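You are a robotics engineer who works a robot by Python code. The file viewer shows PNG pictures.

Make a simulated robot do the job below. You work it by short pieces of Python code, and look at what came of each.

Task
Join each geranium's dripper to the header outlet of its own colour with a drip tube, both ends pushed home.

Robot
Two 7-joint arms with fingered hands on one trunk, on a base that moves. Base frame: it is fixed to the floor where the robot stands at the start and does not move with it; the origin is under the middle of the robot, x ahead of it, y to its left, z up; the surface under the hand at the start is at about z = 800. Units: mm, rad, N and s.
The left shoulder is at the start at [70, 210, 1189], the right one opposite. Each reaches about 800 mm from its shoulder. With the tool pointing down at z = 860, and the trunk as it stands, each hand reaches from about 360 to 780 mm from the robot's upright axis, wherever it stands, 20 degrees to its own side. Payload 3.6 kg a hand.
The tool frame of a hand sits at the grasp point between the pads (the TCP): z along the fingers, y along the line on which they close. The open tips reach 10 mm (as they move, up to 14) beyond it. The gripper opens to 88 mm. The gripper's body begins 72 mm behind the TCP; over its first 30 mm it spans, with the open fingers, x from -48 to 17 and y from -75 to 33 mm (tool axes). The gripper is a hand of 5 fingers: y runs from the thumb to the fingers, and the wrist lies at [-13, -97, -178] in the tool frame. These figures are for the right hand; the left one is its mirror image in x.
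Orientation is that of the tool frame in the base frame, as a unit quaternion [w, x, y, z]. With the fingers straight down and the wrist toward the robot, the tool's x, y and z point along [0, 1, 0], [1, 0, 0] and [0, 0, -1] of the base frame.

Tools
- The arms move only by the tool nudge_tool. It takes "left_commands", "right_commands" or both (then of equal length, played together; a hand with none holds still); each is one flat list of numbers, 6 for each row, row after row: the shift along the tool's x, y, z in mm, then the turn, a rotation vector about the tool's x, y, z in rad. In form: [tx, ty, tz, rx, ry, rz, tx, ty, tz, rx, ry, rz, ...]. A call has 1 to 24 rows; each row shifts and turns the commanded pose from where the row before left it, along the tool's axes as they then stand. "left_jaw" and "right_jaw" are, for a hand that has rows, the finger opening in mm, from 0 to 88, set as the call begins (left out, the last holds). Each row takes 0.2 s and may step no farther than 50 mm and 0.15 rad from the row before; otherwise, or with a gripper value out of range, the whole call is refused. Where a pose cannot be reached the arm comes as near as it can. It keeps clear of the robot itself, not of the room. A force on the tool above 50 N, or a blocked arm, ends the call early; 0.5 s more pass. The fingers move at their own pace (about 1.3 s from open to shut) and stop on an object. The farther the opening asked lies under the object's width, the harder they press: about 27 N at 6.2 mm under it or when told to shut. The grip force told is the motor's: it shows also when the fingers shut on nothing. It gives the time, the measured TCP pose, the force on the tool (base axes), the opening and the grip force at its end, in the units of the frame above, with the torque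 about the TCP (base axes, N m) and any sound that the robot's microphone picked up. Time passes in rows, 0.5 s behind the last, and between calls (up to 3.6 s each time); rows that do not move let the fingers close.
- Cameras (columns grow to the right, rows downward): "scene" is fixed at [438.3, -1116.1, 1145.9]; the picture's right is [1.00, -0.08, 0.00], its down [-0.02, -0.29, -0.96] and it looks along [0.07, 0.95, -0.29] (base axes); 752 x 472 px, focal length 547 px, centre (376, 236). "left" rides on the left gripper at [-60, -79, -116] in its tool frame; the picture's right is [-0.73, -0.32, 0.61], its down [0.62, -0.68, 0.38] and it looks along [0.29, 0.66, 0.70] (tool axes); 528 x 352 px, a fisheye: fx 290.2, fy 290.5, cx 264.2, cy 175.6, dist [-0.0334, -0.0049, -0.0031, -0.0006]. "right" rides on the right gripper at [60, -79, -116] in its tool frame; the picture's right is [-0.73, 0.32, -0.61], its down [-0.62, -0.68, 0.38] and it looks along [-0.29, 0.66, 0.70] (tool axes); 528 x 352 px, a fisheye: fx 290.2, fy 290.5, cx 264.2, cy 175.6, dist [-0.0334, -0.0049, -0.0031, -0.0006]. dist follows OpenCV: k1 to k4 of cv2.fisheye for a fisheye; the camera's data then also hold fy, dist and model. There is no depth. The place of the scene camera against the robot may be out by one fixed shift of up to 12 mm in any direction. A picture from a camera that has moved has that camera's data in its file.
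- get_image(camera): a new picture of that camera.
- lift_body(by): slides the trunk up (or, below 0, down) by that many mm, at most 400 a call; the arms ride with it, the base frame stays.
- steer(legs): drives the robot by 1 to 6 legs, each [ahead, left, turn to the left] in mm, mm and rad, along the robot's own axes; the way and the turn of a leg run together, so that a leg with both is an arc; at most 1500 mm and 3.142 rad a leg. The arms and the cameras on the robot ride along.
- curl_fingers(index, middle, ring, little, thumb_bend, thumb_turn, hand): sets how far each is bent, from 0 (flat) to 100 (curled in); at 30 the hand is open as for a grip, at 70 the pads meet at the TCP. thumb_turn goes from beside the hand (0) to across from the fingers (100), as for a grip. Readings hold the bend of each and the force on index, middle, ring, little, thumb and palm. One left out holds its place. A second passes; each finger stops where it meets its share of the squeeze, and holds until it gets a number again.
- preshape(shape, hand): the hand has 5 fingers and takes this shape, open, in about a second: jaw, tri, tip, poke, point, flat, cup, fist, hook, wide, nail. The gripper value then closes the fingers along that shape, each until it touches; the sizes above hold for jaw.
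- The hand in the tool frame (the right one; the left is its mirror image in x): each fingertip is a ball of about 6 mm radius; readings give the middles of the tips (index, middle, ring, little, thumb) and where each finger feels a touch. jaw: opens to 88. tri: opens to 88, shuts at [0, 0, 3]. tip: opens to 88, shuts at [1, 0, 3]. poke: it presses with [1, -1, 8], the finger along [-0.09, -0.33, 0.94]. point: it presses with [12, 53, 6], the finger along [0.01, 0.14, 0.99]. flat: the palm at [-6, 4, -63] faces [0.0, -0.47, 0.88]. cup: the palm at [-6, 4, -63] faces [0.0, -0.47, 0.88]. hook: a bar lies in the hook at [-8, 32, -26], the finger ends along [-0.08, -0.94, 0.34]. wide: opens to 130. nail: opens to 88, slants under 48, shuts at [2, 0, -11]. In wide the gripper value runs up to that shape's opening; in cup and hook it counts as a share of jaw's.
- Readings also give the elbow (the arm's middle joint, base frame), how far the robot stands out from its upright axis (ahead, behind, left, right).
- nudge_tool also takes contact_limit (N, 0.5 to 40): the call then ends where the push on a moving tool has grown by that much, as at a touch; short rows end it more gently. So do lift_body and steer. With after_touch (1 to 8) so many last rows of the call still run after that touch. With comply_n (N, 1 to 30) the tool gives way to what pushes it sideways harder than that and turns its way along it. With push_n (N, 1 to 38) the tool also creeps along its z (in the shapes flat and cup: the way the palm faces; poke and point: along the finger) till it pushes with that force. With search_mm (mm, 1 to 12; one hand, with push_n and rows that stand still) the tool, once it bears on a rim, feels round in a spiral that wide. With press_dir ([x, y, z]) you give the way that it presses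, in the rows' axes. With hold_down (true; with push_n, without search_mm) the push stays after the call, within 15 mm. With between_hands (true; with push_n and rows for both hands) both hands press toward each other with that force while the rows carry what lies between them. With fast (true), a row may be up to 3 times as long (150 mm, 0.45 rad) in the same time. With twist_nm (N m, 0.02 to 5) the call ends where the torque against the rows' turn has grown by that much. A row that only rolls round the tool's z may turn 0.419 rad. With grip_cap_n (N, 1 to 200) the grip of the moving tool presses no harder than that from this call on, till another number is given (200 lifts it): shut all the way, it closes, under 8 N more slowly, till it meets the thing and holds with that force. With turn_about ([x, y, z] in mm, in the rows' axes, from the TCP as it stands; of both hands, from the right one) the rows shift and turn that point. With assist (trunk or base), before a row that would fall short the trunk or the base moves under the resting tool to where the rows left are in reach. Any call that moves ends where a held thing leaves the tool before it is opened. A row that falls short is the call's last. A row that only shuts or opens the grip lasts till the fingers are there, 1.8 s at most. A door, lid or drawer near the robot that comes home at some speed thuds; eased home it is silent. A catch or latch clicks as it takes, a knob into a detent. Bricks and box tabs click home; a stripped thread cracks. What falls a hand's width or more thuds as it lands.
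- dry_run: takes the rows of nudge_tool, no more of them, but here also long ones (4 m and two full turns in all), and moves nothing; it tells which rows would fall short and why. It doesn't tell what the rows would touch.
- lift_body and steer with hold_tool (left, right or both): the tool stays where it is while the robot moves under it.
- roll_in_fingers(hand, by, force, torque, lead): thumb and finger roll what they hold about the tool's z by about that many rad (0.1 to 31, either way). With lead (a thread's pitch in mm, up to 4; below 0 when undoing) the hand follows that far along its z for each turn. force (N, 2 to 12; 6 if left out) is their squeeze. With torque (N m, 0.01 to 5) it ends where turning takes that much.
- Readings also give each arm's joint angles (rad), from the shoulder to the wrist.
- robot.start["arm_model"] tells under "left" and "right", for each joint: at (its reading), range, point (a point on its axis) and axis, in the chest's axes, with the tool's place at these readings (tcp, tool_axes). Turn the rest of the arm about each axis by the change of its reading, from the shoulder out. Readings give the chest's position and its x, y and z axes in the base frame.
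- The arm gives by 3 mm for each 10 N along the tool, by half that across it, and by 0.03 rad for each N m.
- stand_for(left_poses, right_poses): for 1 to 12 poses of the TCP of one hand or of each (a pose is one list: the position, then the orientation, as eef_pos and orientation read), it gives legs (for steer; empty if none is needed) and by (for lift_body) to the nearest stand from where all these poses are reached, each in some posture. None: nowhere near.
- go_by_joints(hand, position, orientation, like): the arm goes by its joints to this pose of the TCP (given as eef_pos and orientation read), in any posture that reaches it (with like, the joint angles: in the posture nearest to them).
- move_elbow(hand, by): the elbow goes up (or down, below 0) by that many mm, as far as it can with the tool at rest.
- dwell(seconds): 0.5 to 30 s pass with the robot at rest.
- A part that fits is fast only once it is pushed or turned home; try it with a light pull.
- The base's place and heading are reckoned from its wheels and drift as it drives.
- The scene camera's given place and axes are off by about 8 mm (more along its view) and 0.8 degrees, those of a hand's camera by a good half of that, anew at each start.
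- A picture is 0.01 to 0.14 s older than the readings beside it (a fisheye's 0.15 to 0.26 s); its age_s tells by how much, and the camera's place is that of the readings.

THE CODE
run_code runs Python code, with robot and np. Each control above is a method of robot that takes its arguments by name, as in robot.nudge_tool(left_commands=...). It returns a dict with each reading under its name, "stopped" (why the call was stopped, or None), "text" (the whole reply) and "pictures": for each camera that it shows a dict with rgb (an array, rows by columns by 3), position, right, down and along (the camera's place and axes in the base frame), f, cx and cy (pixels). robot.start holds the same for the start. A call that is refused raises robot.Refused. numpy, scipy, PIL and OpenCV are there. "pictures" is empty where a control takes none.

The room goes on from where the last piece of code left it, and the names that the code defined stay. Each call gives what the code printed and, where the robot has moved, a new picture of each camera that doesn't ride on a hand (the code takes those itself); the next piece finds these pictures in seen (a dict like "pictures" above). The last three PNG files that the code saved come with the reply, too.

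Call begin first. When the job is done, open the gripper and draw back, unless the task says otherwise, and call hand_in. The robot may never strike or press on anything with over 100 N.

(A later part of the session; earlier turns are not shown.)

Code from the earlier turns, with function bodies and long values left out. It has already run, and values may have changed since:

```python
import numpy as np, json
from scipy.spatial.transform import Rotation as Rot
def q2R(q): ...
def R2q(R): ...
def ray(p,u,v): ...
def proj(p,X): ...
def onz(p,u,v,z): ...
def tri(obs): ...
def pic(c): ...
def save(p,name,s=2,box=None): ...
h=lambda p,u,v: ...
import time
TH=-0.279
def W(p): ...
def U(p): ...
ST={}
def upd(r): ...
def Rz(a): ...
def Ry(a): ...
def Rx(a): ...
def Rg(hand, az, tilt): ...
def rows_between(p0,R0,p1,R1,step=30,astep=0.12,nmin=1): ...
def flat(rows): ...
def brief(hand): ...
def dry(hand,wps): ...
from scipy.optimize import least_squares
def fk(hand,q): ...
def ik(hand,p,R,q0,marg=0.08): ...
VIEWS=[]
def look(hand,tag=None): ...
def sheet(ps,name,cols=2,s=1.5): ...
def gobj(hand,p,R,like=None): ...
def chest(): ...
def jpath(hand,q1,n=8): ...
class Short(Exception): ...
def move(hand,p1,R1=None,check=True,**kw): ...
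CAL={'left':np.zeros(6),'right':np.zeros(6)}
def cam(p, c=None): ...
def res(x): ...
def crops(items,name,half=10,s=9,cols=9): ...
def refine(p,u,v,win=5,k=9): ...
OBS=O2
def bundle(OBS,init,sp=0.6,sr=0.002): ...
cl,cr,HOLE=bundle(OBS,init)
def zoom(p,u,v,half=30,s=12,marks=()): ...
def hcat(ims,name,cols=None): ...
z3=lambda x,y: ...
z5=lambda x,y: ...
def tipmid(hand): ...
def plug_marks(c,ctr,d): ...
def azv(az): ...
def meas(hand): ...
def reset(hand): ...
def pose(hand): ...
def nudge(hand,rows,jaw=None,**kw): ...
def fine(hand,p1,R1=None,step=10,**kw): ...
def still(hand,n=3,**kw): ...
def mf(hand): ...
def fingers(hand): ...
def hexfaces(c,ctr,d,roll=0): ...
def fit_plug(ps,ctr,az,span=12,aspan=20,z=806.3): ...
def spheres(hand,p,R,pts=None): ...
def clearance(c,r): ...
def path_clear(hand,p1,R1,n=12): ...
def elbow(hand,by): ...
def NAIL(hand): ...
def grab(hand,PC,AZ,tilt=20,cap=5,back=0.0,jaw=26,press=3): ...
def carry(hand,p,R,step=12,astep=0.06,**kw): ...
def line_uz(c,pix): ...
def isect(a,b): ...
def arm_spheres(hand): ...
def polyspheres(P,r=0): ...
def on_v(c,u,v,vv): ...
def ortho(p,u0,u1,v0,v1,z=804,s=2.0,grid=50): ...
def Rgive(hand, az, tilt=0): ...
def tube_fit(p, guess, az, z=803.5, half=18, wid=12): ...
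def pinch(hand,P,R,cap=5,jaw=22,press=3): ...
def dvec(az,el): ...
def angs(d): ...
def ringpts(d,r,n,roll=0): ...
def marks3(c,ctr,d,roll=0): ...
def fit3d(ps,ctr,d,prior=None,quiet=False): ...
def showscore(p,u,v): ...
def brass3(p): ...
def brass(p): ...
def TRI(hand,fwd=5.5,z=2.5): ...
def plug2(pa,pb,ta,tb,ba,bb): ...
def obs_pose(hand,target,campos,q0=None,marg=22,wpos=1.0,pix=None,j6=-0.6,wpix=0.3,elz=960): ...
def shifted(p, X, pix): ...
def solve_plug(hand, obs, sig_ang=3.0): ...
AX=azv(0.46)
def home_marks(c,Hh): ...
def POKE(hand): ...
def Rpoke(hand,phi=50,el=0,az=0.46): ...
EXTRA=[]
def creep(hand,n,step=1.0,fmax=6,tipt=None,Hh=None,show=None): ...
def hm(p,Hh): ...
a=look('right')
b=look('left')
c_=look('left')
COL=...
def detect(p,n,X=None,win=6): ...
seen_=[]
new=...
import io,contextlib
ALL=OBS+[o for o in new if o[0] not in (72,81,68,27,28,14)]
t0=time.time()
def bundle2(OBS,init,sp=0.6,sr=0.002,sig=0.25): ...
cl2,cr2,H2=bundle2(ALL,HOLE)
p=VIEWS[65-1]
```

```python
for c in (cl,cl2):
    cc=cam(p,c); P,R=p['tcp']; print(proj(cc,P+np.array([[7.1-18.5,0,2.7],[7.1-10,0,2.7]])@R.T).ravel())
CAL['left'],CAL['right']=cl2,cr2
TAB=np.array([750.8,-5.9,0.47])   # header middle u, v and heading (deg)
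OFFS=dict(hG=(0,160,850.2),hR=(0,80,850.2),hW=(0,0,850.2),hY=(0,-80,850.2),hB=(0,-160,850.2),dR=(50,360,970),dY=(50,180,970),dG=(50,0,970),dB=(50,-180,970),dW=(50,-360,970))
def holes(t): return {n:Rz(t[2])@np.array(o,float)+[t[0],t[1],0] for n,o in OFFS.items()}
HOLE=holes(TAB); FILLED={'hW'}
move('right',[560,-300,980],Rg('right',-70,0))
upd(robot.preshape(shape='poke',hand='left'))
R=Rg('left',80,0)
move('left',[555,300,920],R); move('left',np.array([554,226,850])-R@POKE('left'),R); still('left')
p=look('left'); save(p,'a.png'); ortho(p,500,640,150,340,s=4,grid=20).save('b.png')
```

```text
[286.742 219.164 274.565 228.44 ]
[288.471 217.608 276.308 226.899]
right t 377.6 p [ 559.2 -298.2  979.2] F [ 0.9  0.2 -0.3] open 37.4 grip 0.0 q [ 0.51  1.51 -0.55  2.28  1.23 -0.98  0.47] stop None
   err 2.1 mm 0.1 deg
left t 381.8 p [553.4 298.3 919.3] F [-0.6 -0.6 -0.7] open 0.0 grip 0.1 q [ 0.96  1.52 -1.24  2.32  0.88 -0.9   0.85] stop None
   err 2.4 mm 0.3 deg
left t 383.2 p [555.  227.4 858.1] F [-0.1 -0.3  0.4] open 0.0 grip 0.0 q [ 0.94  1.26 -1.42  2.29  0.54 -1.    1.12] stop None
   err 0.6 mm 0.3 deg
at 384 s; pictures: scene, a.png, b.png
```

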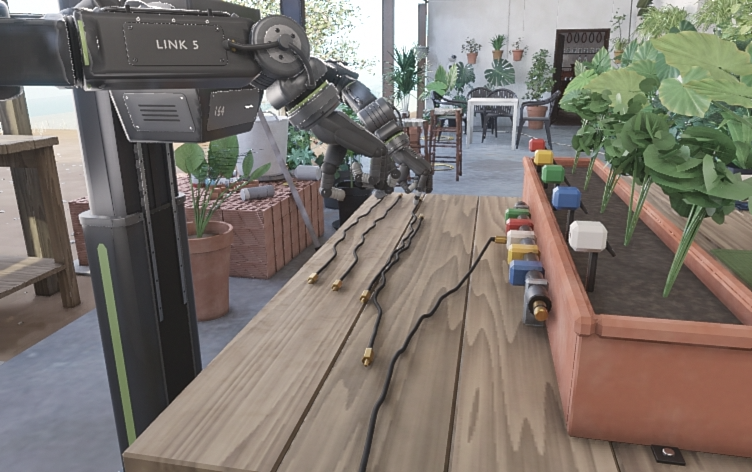

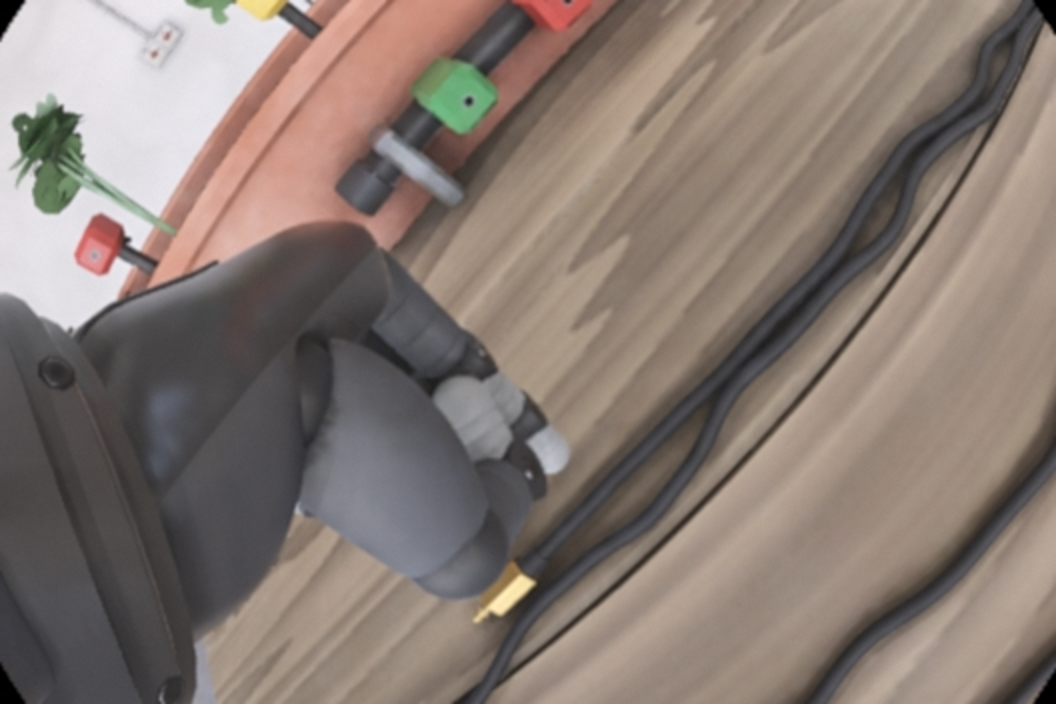

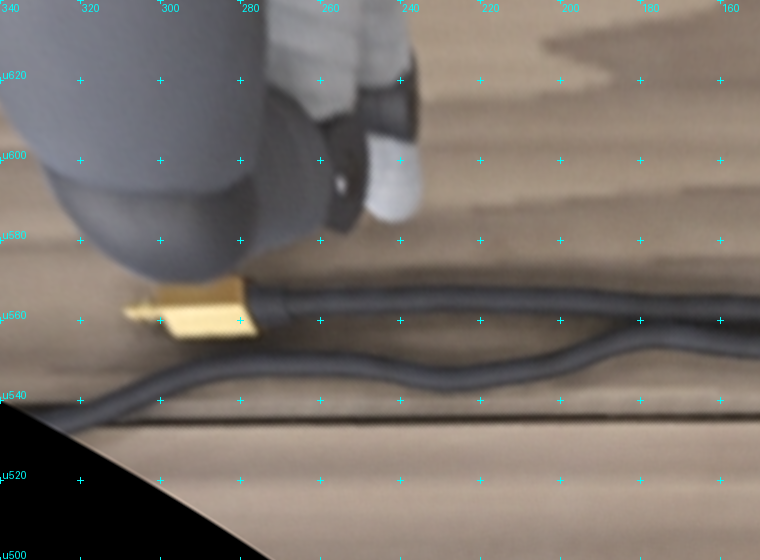

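```python
tipc=np.array([-1.7,1.0,3.4]); G=np.array([556,226,807.5])-R@tipc
fine('left',G+[0,0,12],R)
r=nudge('left',rows_between(*pose('left'),G+[0,0,-3],R,step=1),contact_limit=2.0); print(pose('left')[0]-G,bool(r['stopped']))
P=pose('left')[0]; fine('left',P+[0,0,0.8]); r=nudge('left',rows_between(*pose('left'),P+[62,0,1.0],R,step=6),contact_limit=6); brief('left')
fine('left',pose('left')[0]+[-6,0,0]); move('left',[590,300,930],Rg('left',65,0)); still('left')
p=look('left'); ortho(p,440,700,0,400,s=2.5).save('b.png')
```

```text
[ 0.772 -0.099 -2.4  ] True
left t 392.9 p [618.8 228.  809.9] F [-0.2 -0.8  0.3] open 0.0 grip 0.1 q [ 0.92  1.08 -1.41  1.97  0.56 -0.88  1.03] stop None
left t 395.3 p [589.  298.7 930. ] F [-0.   0.5  0. ] open 0.0 grip 0.0 q [ 1.12  1.45 -1.32  2.12  1.22 -0.8   0.33] stop None
   err 1.6 mm 0.2 deg
at 396 s; pictures: scene, b.png
```

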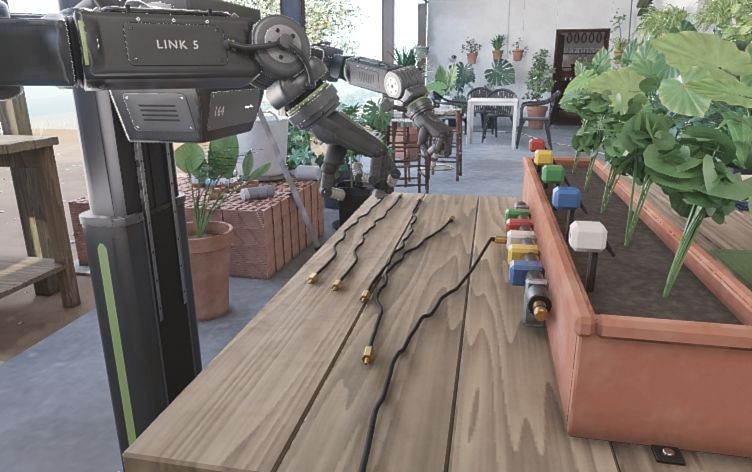

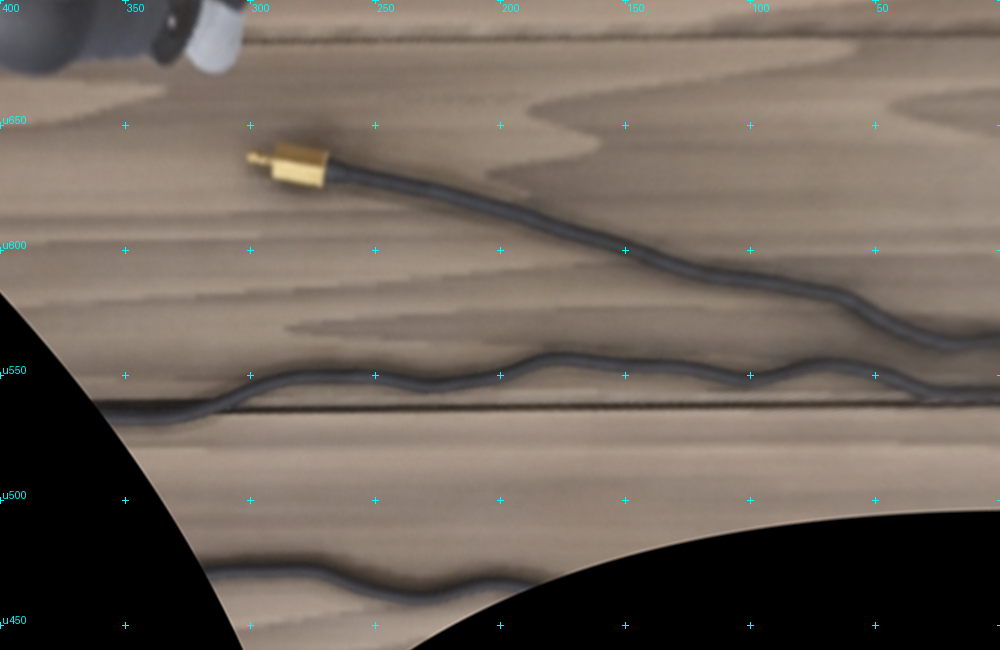

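```python
def base():
    x,y,th=ST['robot x, y, heading']; return U([x,y,0])[:2],th-TH
def drive(u,v):
    b,dth=base(); d=Rot.from_euler('z',-dth).as_matrix()@np.array([u-b[0],v-b[1],0])
    r=upd(robot.steer(legs=[[float(d[0]),float(d[1]),float(-dth)]],contact_limit=12)); upd(robot.dwell(seconds=0.6)); reset('left'); reset('right')
    print('base',base()[0].round(1),'%.3f'%base()[1],r['stopped']); return r
def register(ps,win=9,apply=True,sig=(4,4,0.3)):
    global TAB,HOLE
    obs=[(cam(p),n,np.array(uv)) for p in ps for n in HOLE if n not in FILLED for uv in [detect(p,n,win=win)] if uv]
    if not obs: print('no holes seen'); return
    def f(t):
        Hs=holes(t); o=[]
        for c,n,uv in obs:
            D=np.linalg.norm(Hs[n]-c['position']); o+=list((proj(c,Hs[n])-uv)*D/290/0.7)
        return np.r_[o,(t-TAB)/sig]
    s=least_squares(f,TAB,loss='soft_l1'); print('register',[n for _,n,_ in obs],'shift',(s.x-TAB).round(2),'res',(np.abs(s.fun[:-3]).max()*0.7).round(1))
    if apply: TAB=s.x; HOLE=holes(TAB); AX[:]=azv(TAB[2])
move('right',[600,-200,960],Rg('right',-80,0))
drive(135,160)
move('left',[620,340,920],Rg('left',85,0)); move('right',[620,30,920],Rg('right',-85,0)); still('right')
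pl=look('left'); pr=look('right'); register([pl,pr]); sheet([pl,pr],'a.png',2,1.5)
```

```text
right t 397.4 p [ 599.4 -199.   958.9] F [-0.1  0.3  0.3] open 37.4 grip 0.0 q [ 0.86  1.04 -0.91  2.25  0.82 -1.38  0.88] stop None
   err 1.6 mm 0.2 deg
base [129.6 164.1] 0.002 None
left t 403.5 p [620.7 339.2 920.9] F [ 0.4  0.2 -0.7] open 0.0 grip 0.1 q [ 1.1   0.98 -1.3   2.17  0.7  -1.3   1.13] stop None
   err 1.4 mm 0.1 deg
right t 404.7 p [620.2  28.8 919.5] F [ 0.4 -0.4  0.5] open 37.4 grip 0.1 q [ 1.09  0.86 -1.3   2.15  0.66 -1.4   1.18] stop None
   err 1.3 mm 0.1 deg
register ['hG', 'dR', 'hG', 'hR', 'dG'] shift [-0.01 -1.15  0.11] res 1.2
at 406 s; pictures: scene, a.png
```

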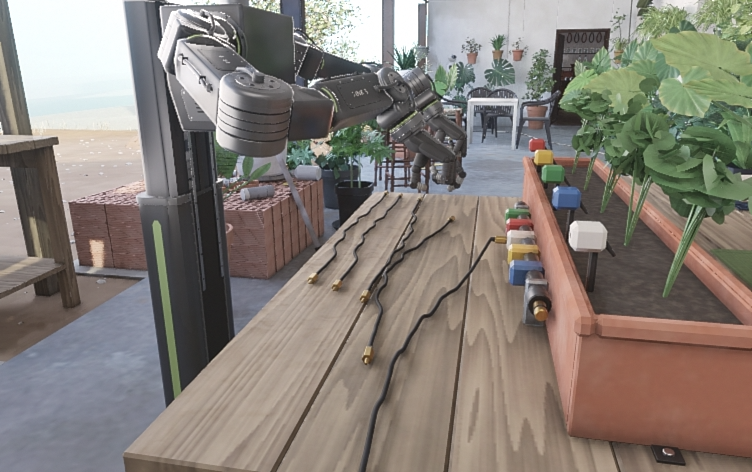

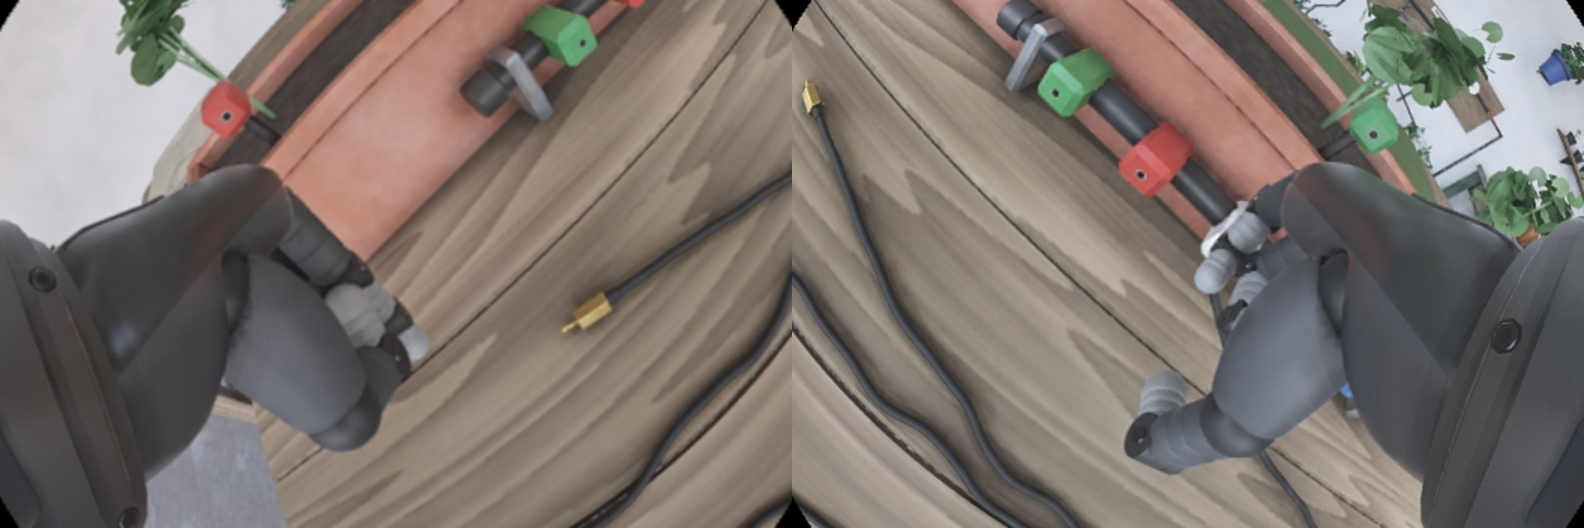

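```python
def other(hand): return 'left' if hand=='right' else 'right'
def shape(hand,s):
    if ST[hand+'_shape']!=s: upd(robot.preshape(shape=s,hand=hand))
def safe(hand,p,R=None,lim=8,**kw):
    R=pose(hand)[1] if R is None else R
    pc=path_clear(hand,p,R)
    if pc[1]<lim: raise Short('other arm in the way %s'%(pc,))
    return move(hand,p,R,**kw)
def give1(hand,P,az,haz=None,hover=110):
    shape(hand,'nail'); R=Rgive(hand,az if haz is None else haz,0); P=np.array([P[0],P[1],803.5])
    safe(hand,P+[0,0,hover],R,jaw=22,grip_cap_n=200,quiet=True); safe(hand,P+[0,0,40],R,quiet=True); still(hand,3)
    p=look(hand); Q,a=tube_fit(p,P+10*azv(az),az,half=10,wid=10); Q=Q-10*azv(a)
    if np.linalg.norm((Q-P)[:2])>9 or abs(a-az)>25: save(p,'a.png'); raise Short('tube not where expected')
    pinch(hand,Q,R); fine(hand,pose(hand)[0]+[0,0,24],step=8); brief(hand)
    return Q,a
def views(C,name='b.png',half=45,s=8):
    global pl,pr
    pl=look('left'); pr=look('right'); sheet([pl,pr],'a.png',2,1.5)
    hcat([zoom(p,*proj(cam(p),C),half=half,s=s) for p in (pl,pr)],name)
move('left',[620,430,930]); shape('left','tri')
Q,a=give1('right',[606,168],75)
carry('right',[620,155,832],Rgive('right',85,10),step=5)
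fine('right',[620,140,838],step=3)
C=np.array([628,252,815.])
R=Rg('left',88,-35); safe('left',C-R@TRI('left')-60*R[:,2],R,jaw=28); upd(robot.dwell(seconds=3))
views(C)
```

```text
left t 407.0 p [620.6 430.9 929.2] F [-0.3 -0.4 -0.1] open 0.0 grip 0.1 q [ 1.09  1.25 -1.27  2.14  0.85 -1.08  0.93] stop None
   err 1.4 mm 0.1 deg
tube [610.8 177.1 803.5] az 61.9 rms 0.33
touch [-0.5 -0.2 -1. ] True
shut [-1.7  0.2 -1.4] None [-0.2   0.34  2.8 ]
  tips [3.3, 4.0, -10.1] [2.1, -9.9, -11.0] ff [1.6, 0.0, 0.0, 0.0, 1.1, 0.0] open 0.0 grip 4.8
   [[6.6, 1.2, -4.4], None, None, None, [-0.5, -5.9, -3.7]]
right t 422.3 p [604.7 166.3 820.1] F [-0.3 -0.7  0. ] open 0.0 grip 5.0 q [ 1.6   0.12 -2.2   1.8   0.83 -1.3   2.24] stop None
right t 423.9 p [620.3 155.8 832.3] F [0.9 0.8 0.1] open 0.0 grip 5.2 q [ 1.64  0.3  -2.22  1.9   0.61 -1.05  2.22] stop None
   err 0.9 mm 0.1 deg
  tips [3.3, 4.0, -10.1] [2.7, -10.8, -10.2] ff [0.0, 0.0, 0.1, 0.0, 0.0, 0.0] open 0.0 grip 5.2
left t 427.8 p [629.4 284.9 867.5] F [ 0.4 -0.1  0.4] open 26.6 grip 0.1 q [ 0.84  1.01 -1.25  2.    0.75 -0.62  1.32] stop None
   err 2.4 mm 0.3 deg
at 431 s; pictures: scene, a.png, b.png
```

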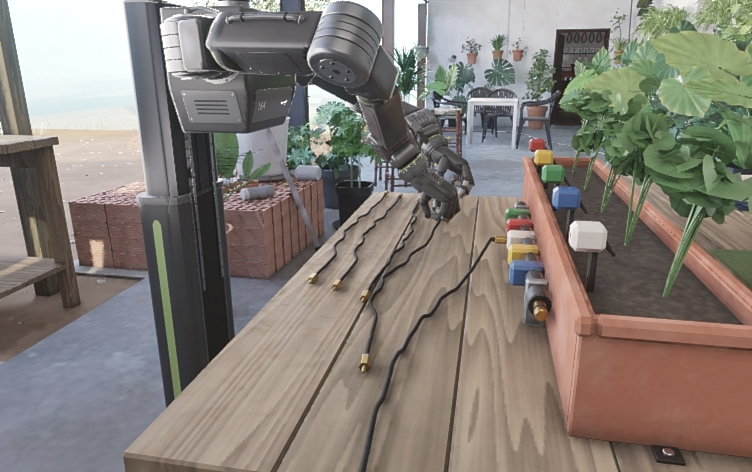

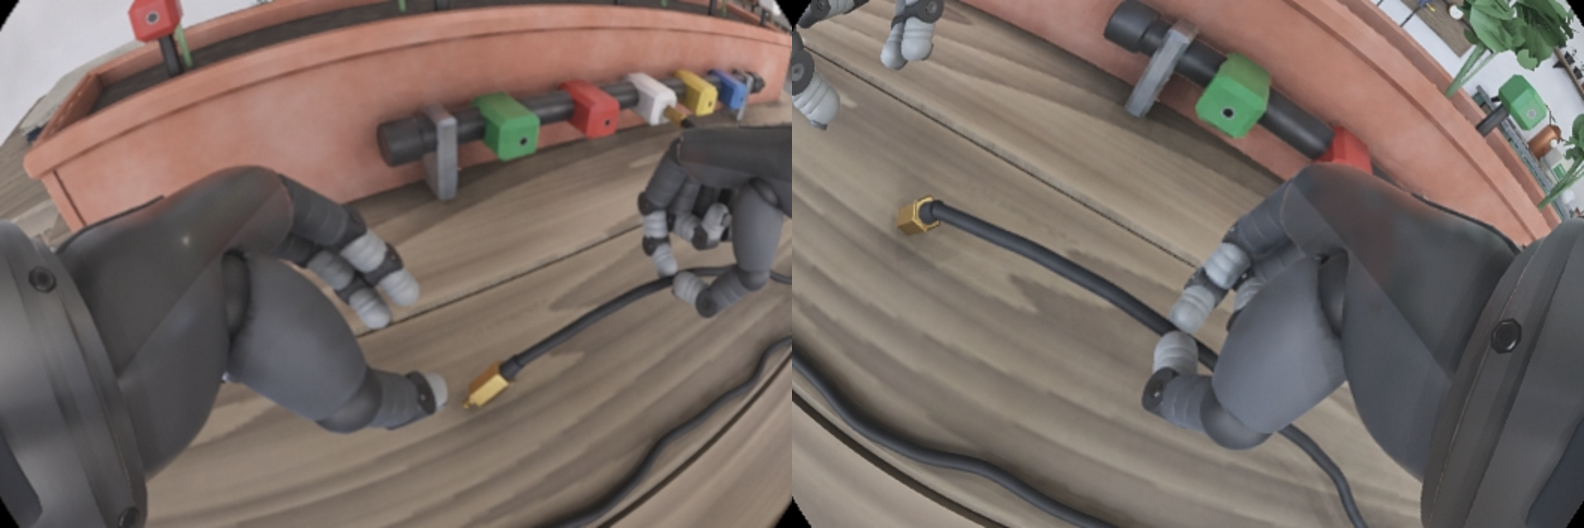

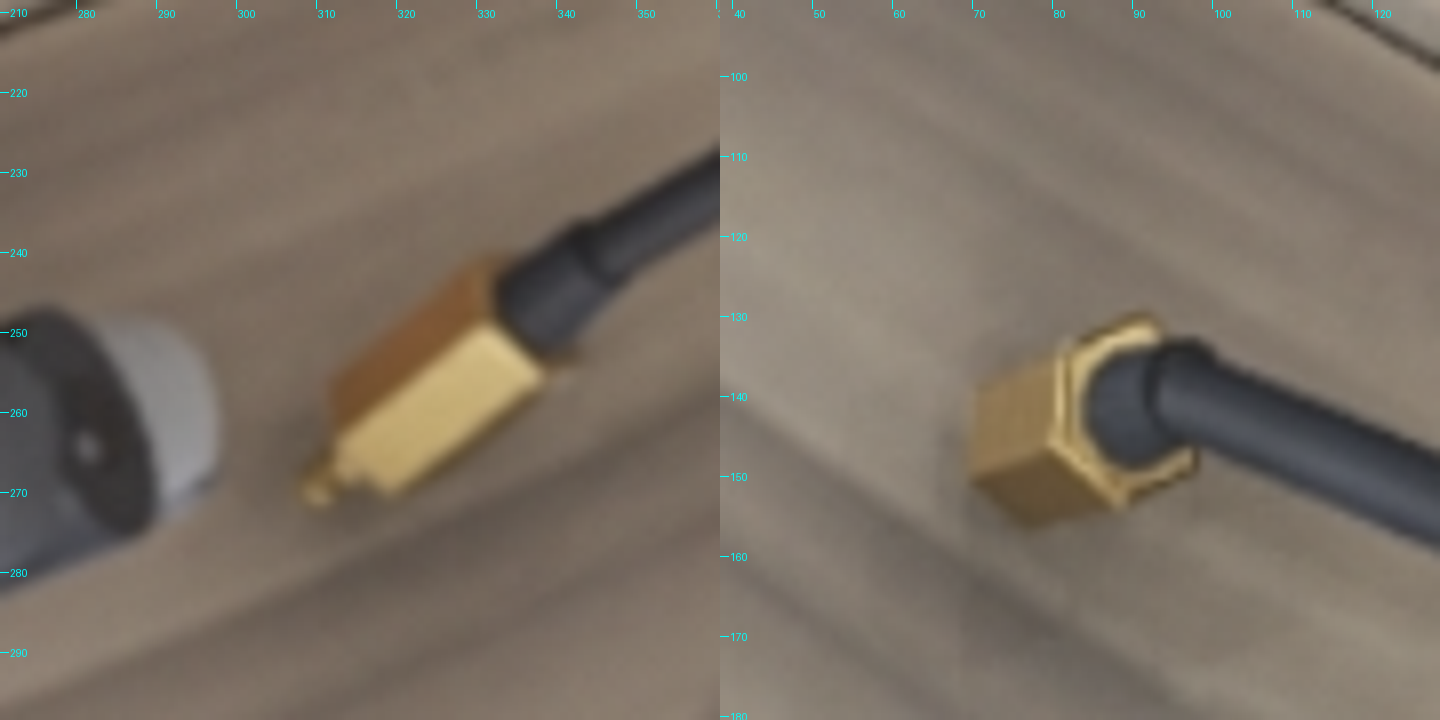

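```python
def solve_free(obs,C0,tipz=801.5):
    def f(x):
        d=dvec(x[3],x[4]); o=[]
        for p,s,px in obs: o+=list((proj(cam(p),x[:3]+s*d)-px)/1.0)
        if tipz: o.append((x[2]+21*d[2]-tipz)/1.5)
        return np.array(o)
    az0=90 if ST['left_shape']=='tri' and ST['right_shape']=='nail' else -90
    s=least_squares(f,np.r_[C0,az0,-40]); C=s.x[:3]; d=dvec(*s.x[3:]); print('C',C.round(1),'az/el',np.round(angs(d),1),'res',s.fun.round(1)); return C,d
C,d0=solve_free([(pl,21,(309,271)),(pl,-18.5,(344,240.5)),(pl,-10,(335.5,248)),(pr,-18.5,(95.5,138.5)),(pr,-10,(89.5,141.5)),(pr,10,(77.5,146.5))],C)
```

```text
C [621.7 247.1 818.2] az/el [ 82.1 -55.1] res [-0.2  0.4  0.2  0.8  0.5  0.5  0.3 -0.4  0.3 -0.7  0.3 -0.1 -0.3]
at 431 s; pictures: none, as the robot has not moved
```

```python
fine('right',pose('right')[0]+[0,-10,-7],step=2); upd(robot.dwell(seconds=3)); views(C)
```

```text
at 436 s; pictures: scene, a.png, b.png
```

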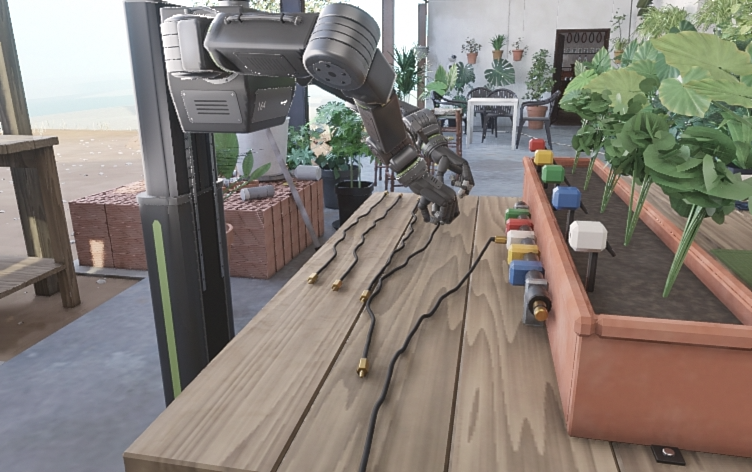

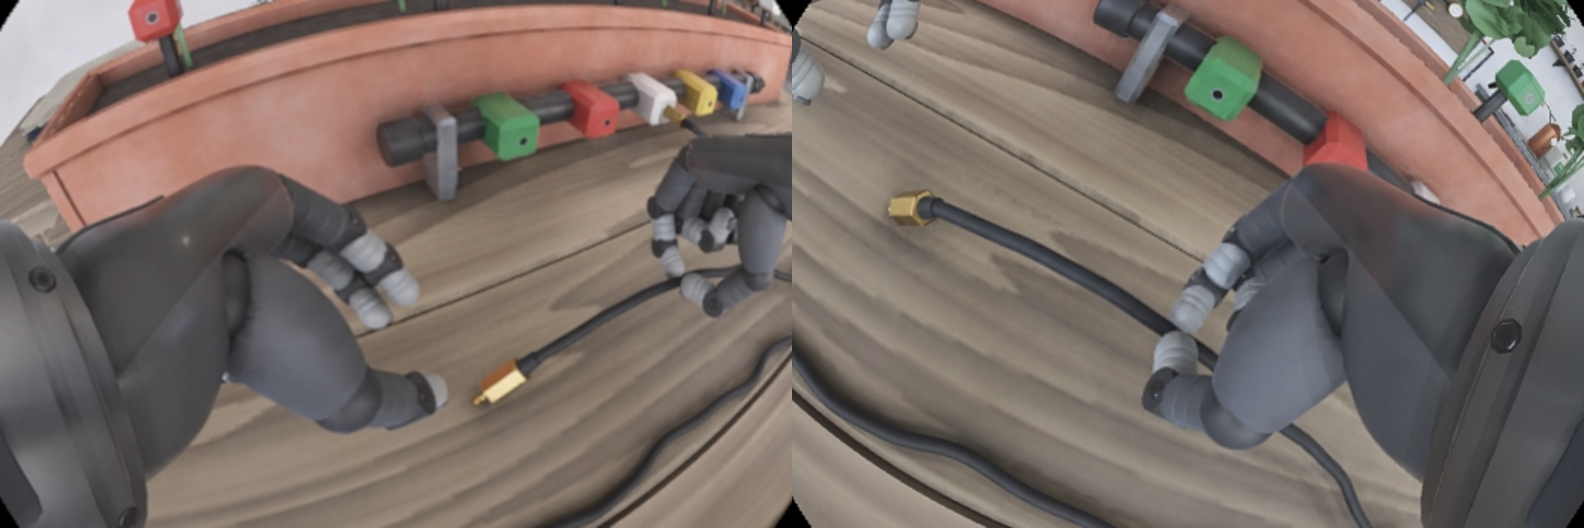

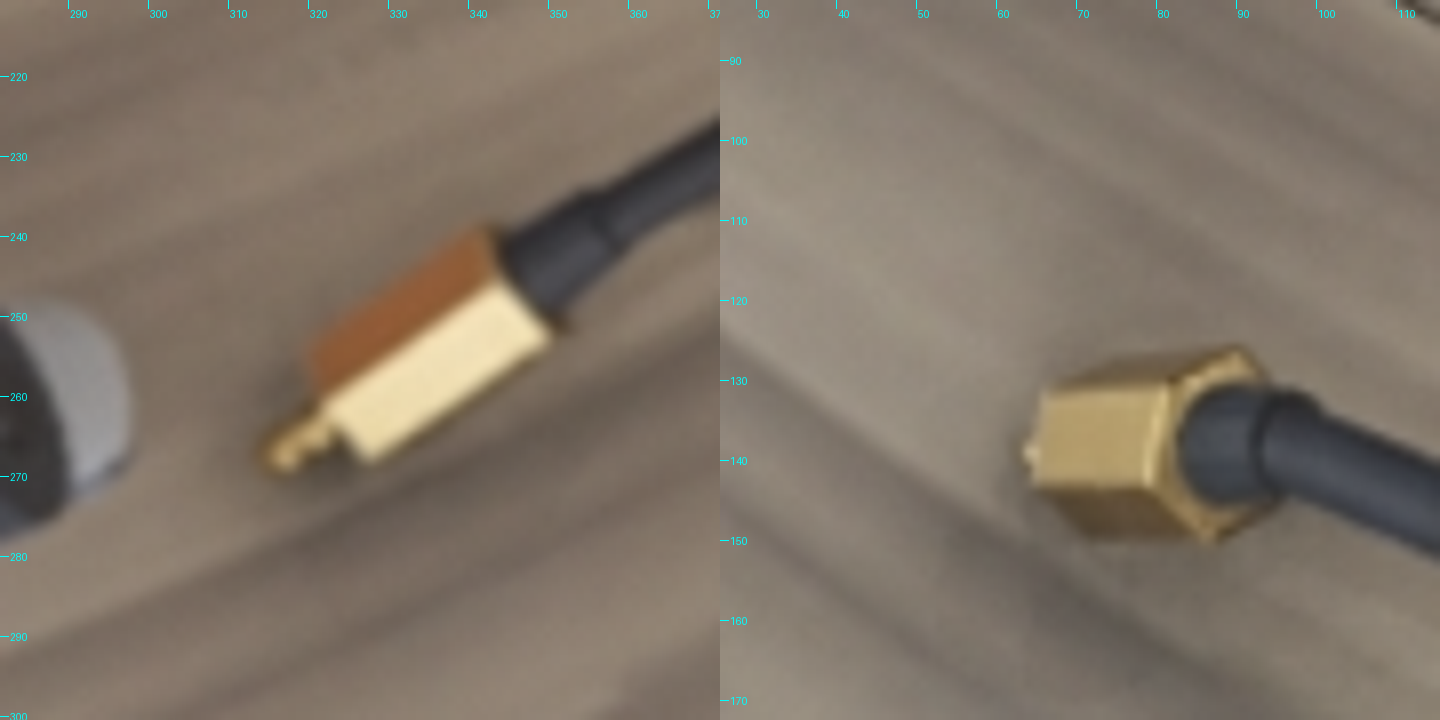

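```python
C,d0=solve_free([(pl,21,(315.5,268)),(pl,-18.5,(356.5,238)),(pl,-10,(346.5,245.5)),(pr,-18.5,(95.5,138)),(pr,-10,(88,138)),(pr,21,(64,139))],C)
def hexroll(p,C,d,s,px):
    best=min((np.linalg.norm(proj(cam(p),C+s*d+ringpts(d,6.93,1,a)[0])-px),a) for a in np.arange(0,181,2.)); return best[1]%60,round(best[0],1)
print(hexroll(pl,C,d0,-10,(343.5,246)),hexroll(pr,C,d0,-10,(79.5,143)))
def take(hand,C,d0,extra=0,cap=12,roll=0):
    az,el=angs(d0); R=Rot.from_rotvec(d0*np.radians(roll)).as_matrix()@Rg(hand,az,el+extra); G=C-R@TRI(hand)
    safe(hand,G-28*R[:,2],R,jaw=28,quiet=True,step=12); r=fine(hand,G,R,step=3,contact_limit=3); brief(hand)
    if r['stopped']: raise Short('touched')
    r=still(hand,10,jaw=0,grip_cap_n=cap); fingers(hand); print(r[hand+'_fingertips'][1],r.get(hand+'_touch'))
    fine(hand,pose(hand)[0]+[0,0,8],step=4); r=still(hand,4); fingers(hand); print(r.get(hand+'_touch'))
take('left',C,d0,extra=4)
views(C+[0,0,8])
```

```text
C [621.3 239.1 815.3] az/el [ 84.3 -42.9] res [-0.6  1.6  0.5  1.4  1.1  1.   0.9 -1.1  0.5 -0.7  1.  -0.6 -0.3]
(np.float64(22.0), np.float64(0.4)) (np.float64(12.0), np.float64(0.2))
left t 439.2 p [620.4 236.2 821.8] F [ 0.9 -0.4  0.5] open 26.6 grip 0.1 q [ 0.74  0.86 -1.26  1.88  0.67 -0.53  1.31] stop None
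  tips [-8.8, 8.7, 2.8] [0.0, -9.5, 2.3] ff [5.6, 6.4, 0.0, 0.0, 12.4, 0.0] open 4.3 grip 12.1
[7.8, 10.1, 4.0] [[-8.0, 5.3, 3.0], [8.4, 7.1, 5.8], None, None, [-0.7, -6.4, 2.0]]
  tips [-8.8, 8.7, 2.8] [0.0, -9.5, 2.3] ff [5.7, 6.2, 0.0, 0.0, 12.7, 0.0] open 4.3 grip 12.4
[[-8.5, 4.7, 2.5], [9.0, 7.3, 4.9], None, None, [0.9, -6.7, 1.7]]
at 444 s; pictures: scene, a.png, b.png
```

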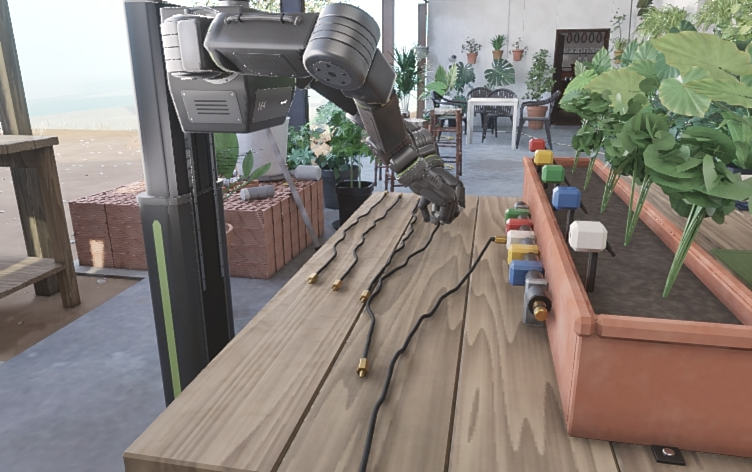

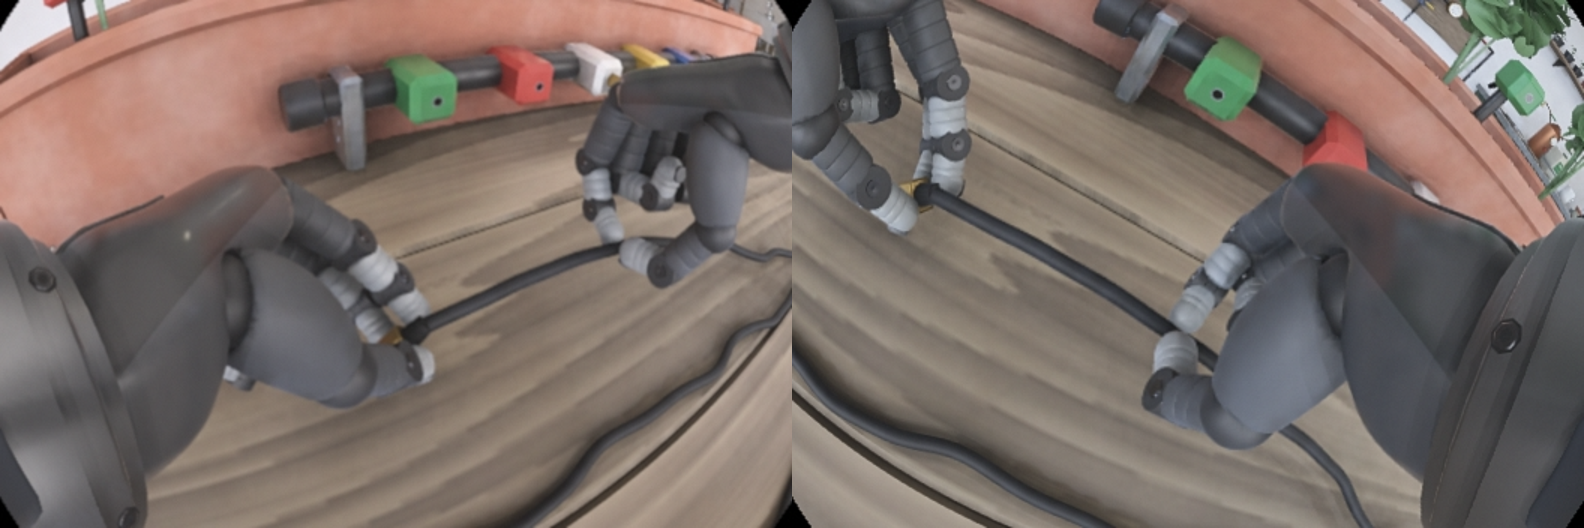

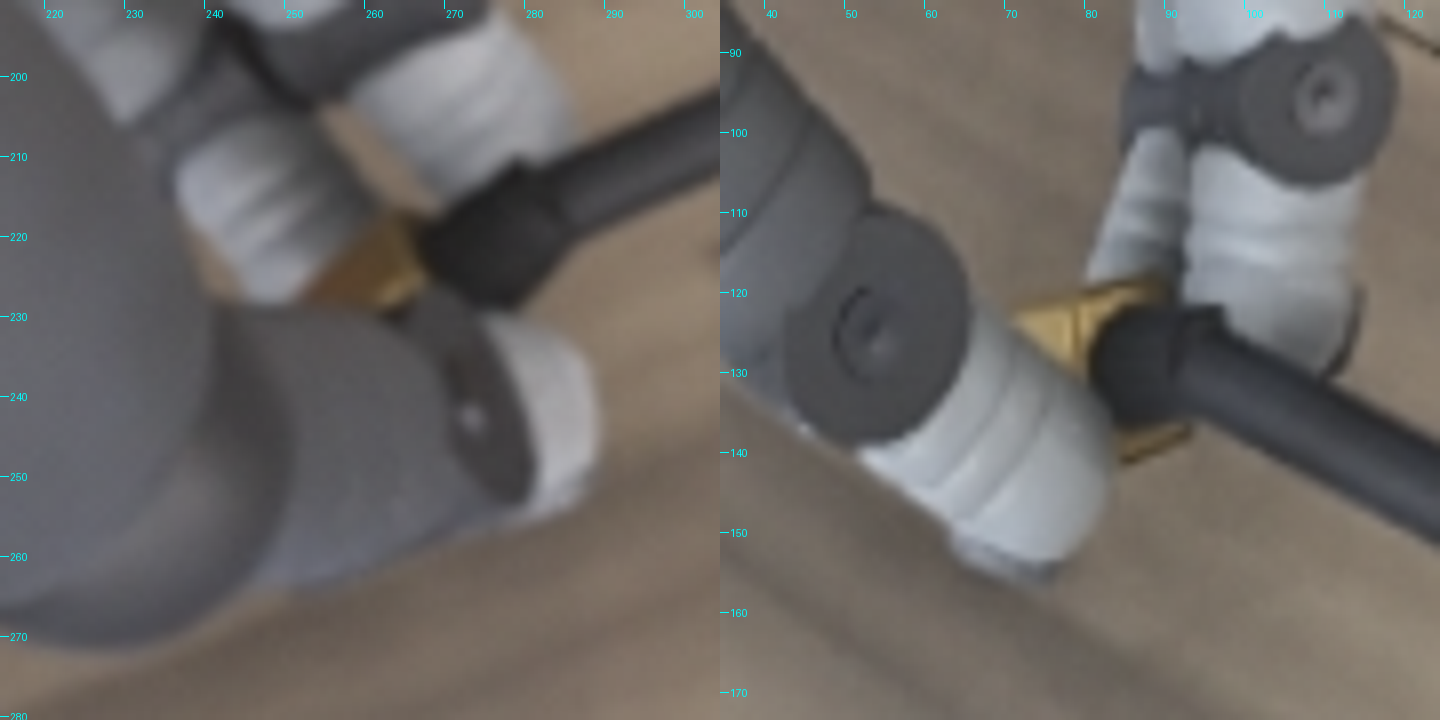

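```python
SG={'left':1,'right':-1}
def letgo(giver):
    still(giver,6,jaw=36,grip_cap_n=200); s=SG[giver]
    move(giver,pose(giver)[0]+[0,s*20,70],quiet=True)
def set_elbow(hand,z):
    dz=z-U(ST[hand+'_elbow'])[2]
    if abs(dz)>25: elbow(hand,float(dz))
def place_observer(holder,Hh,off=(-60,200,65),extra=(),q0=None,**kw):
    global EXTRA
    ob=other(holder); s=SG[ob]; Rn=Rg(holder,0,0)
    EXTRA=spheres(holder,Hh+[-14,0,3],Rn)+spheres(holder,Hh+[-85,0,15],Rg(holder,s*45,0))+list(extra)
    tg=Hh-[8,0,0]
    if q0 is None: q0=[0.73,0.5,-0.63,1.26,1.91,-0.96,-1.86]
    p,R,q=obs_pose(ob,tg,tg+[off[0],s*off[1],off[2]],q0=q0,**kw); EXTRA=[]
    print(path_clear(ob,p,R),dry(ob,[(p,R)]).split('\n')[0]); return p,R
letgo('right'); move('right',[630,-60,960],Rg('right',-45,10)); set_elbow('right',1070)
Hh=HOLE['hG']
carry('left',[640,230,855],Rg('left',60,-10)); carry('left',Hh+[-85,10,12],Rg('left',0,0))
p,R=place_observer('left',Hh)
```

```text
right t 449.8 p [631.4 -61.  958.7] F [-0.6  0.6  0.4] open 36.1 grip 0.1 q [ 1.93  1.14 -2.14  2.08  1.25 -0.67  0.24] stop None
   err 2.1 mm 0.4 deg
elbow [ 334. -304. 1066.] [ 0.74  1.04 -0.7   2.08  1.11 -1.2  -0.02] None
left t 455.2 p [640.  229.4 854. ] F [0.2 0.3 0.3] open 4.3 grip 11.6 q [ 1.13  0.74 -1.49  1.85  0.9  -0.83  0.78] stop None
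   err 1.2 mm 0.2 deg
  tips [-8.0, 7.7, 3.2] [0.0, -9.5, 2.3] ff [5.7, 6.2, 0.1, 0.1, 12.5, 0.0] open 4.3 grip 11.6
left t 459.2 p [664.6 162.1 863.5] F [ 0.8  0.  -0.1] open 4.3 grip 11.7 q [ 1.25  0.42 -1.5   1.34  1.75 -0.96 -0.81] stop None
   err 1.6 mm 0.3 deg
  tips [-8.0, 7.7, 3.2] [0.0, -9.5, 2.3] ff [5.6, 6.3, 0.0, 0.0, 12.7, 0.0] open 4.3 grip 11.7
obs right tcp [745.  64. 945.] cam-target [ -76. -216.   68.] uv [131. 159.] elbow [ 388. -161.  959.] q [ 0.61  0.41 -0.34  1.3   1.87 -1.14 -2.2 ] pen 2
(20, 47) every row is in reach
at 459 s; pictures: scene
```

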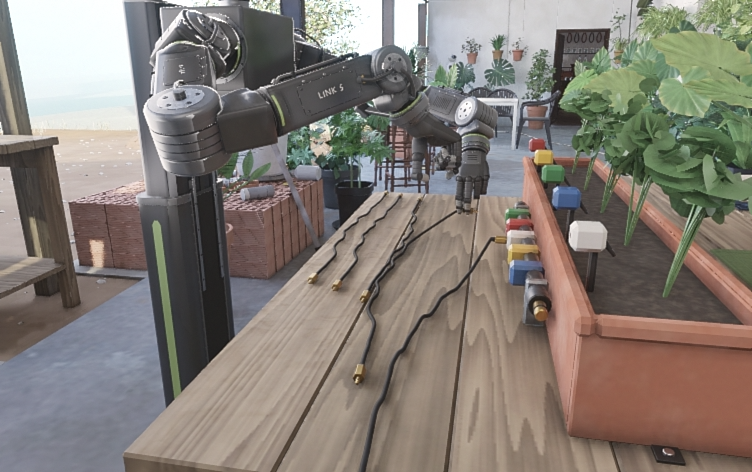

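```python
move('right',p,R)
def two_views(holder,Hh,tilt=0,yaw=50,back=85,dz=10):
    global MV
    s=SG[holder]; ob=other(holder); MV=[]; ims=[]
    for pos,az in ((Hh+[-back,s*10,dz],-s*yaw),(Hh+[-50,0,3],0)):
        safe(holder,pos,Rg(holder,az,tilt),lim=0,step=12,astep=0.08,quiet=True); still(holder,4)
        po=look(ob); ph=look(holder); P,R=pose(holder); MV.append((po,ph,P,R))
        C=P+R@TRI(holder); d=s*R[:,0]
        ims.append(zoom(po,*proj(cam(po),C+21*d),half=24,s=11,marks=[proj(cam(po),C+21*d)]))
        print('hole in observer',proj(cam(po),Hh).round(1))
    ims.append(zoom(ph,*proj(cam(ph),C-10*d),half=24,s=11,marks=[proj(cam(ph),C-10*d),proj(cam(ph),C-18.5*d)]))
    ims.append(zoom(po,*proj(cam(po),Hh),half=24,s=11,marks=[proj(cam(po),Hh)]))
    ims.append(zoom(ph,*proj(cam(ph),Hh),half=24,s=11,marks=[proj(cam(ph),Hh)]))
    hcat(ims,'b.png',3); sheet([MV[0][0],po],'a.png',2,1.5); brief(holder); fingers(holder)
two_views('left',Hh)
```

```text
right t 462.8 p [744.6  64.1 945.3] F [ 0.1  0.1 -0.5] open 36.1 grip 0.1 q [ 0.65  0.52 -0.52  1.33  2.04 -1.02 -2.24] stop None
   err 0.9 mm 0.1 deg
hole in observer [124.9 168.3]
hole in observer [124.9 168.3]
left t 471.2 p [699.1 151.  854.7] F [-0.4 -0.5 -0.1] open 4.3 grip 11.9 q [ 1.49  0.26 -1.95  1.1   2.31 -0.78 -1.11] stop None
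  tips [-8.0, 7.7, 3.2] [0.0, -9.5, 2.3] ff [5.5, 6.2, 0.0, 0.0, 12.7, 0.1] open 4.3 grip 11.9
at 471 s; pictures: scene, b.png, a.png
```

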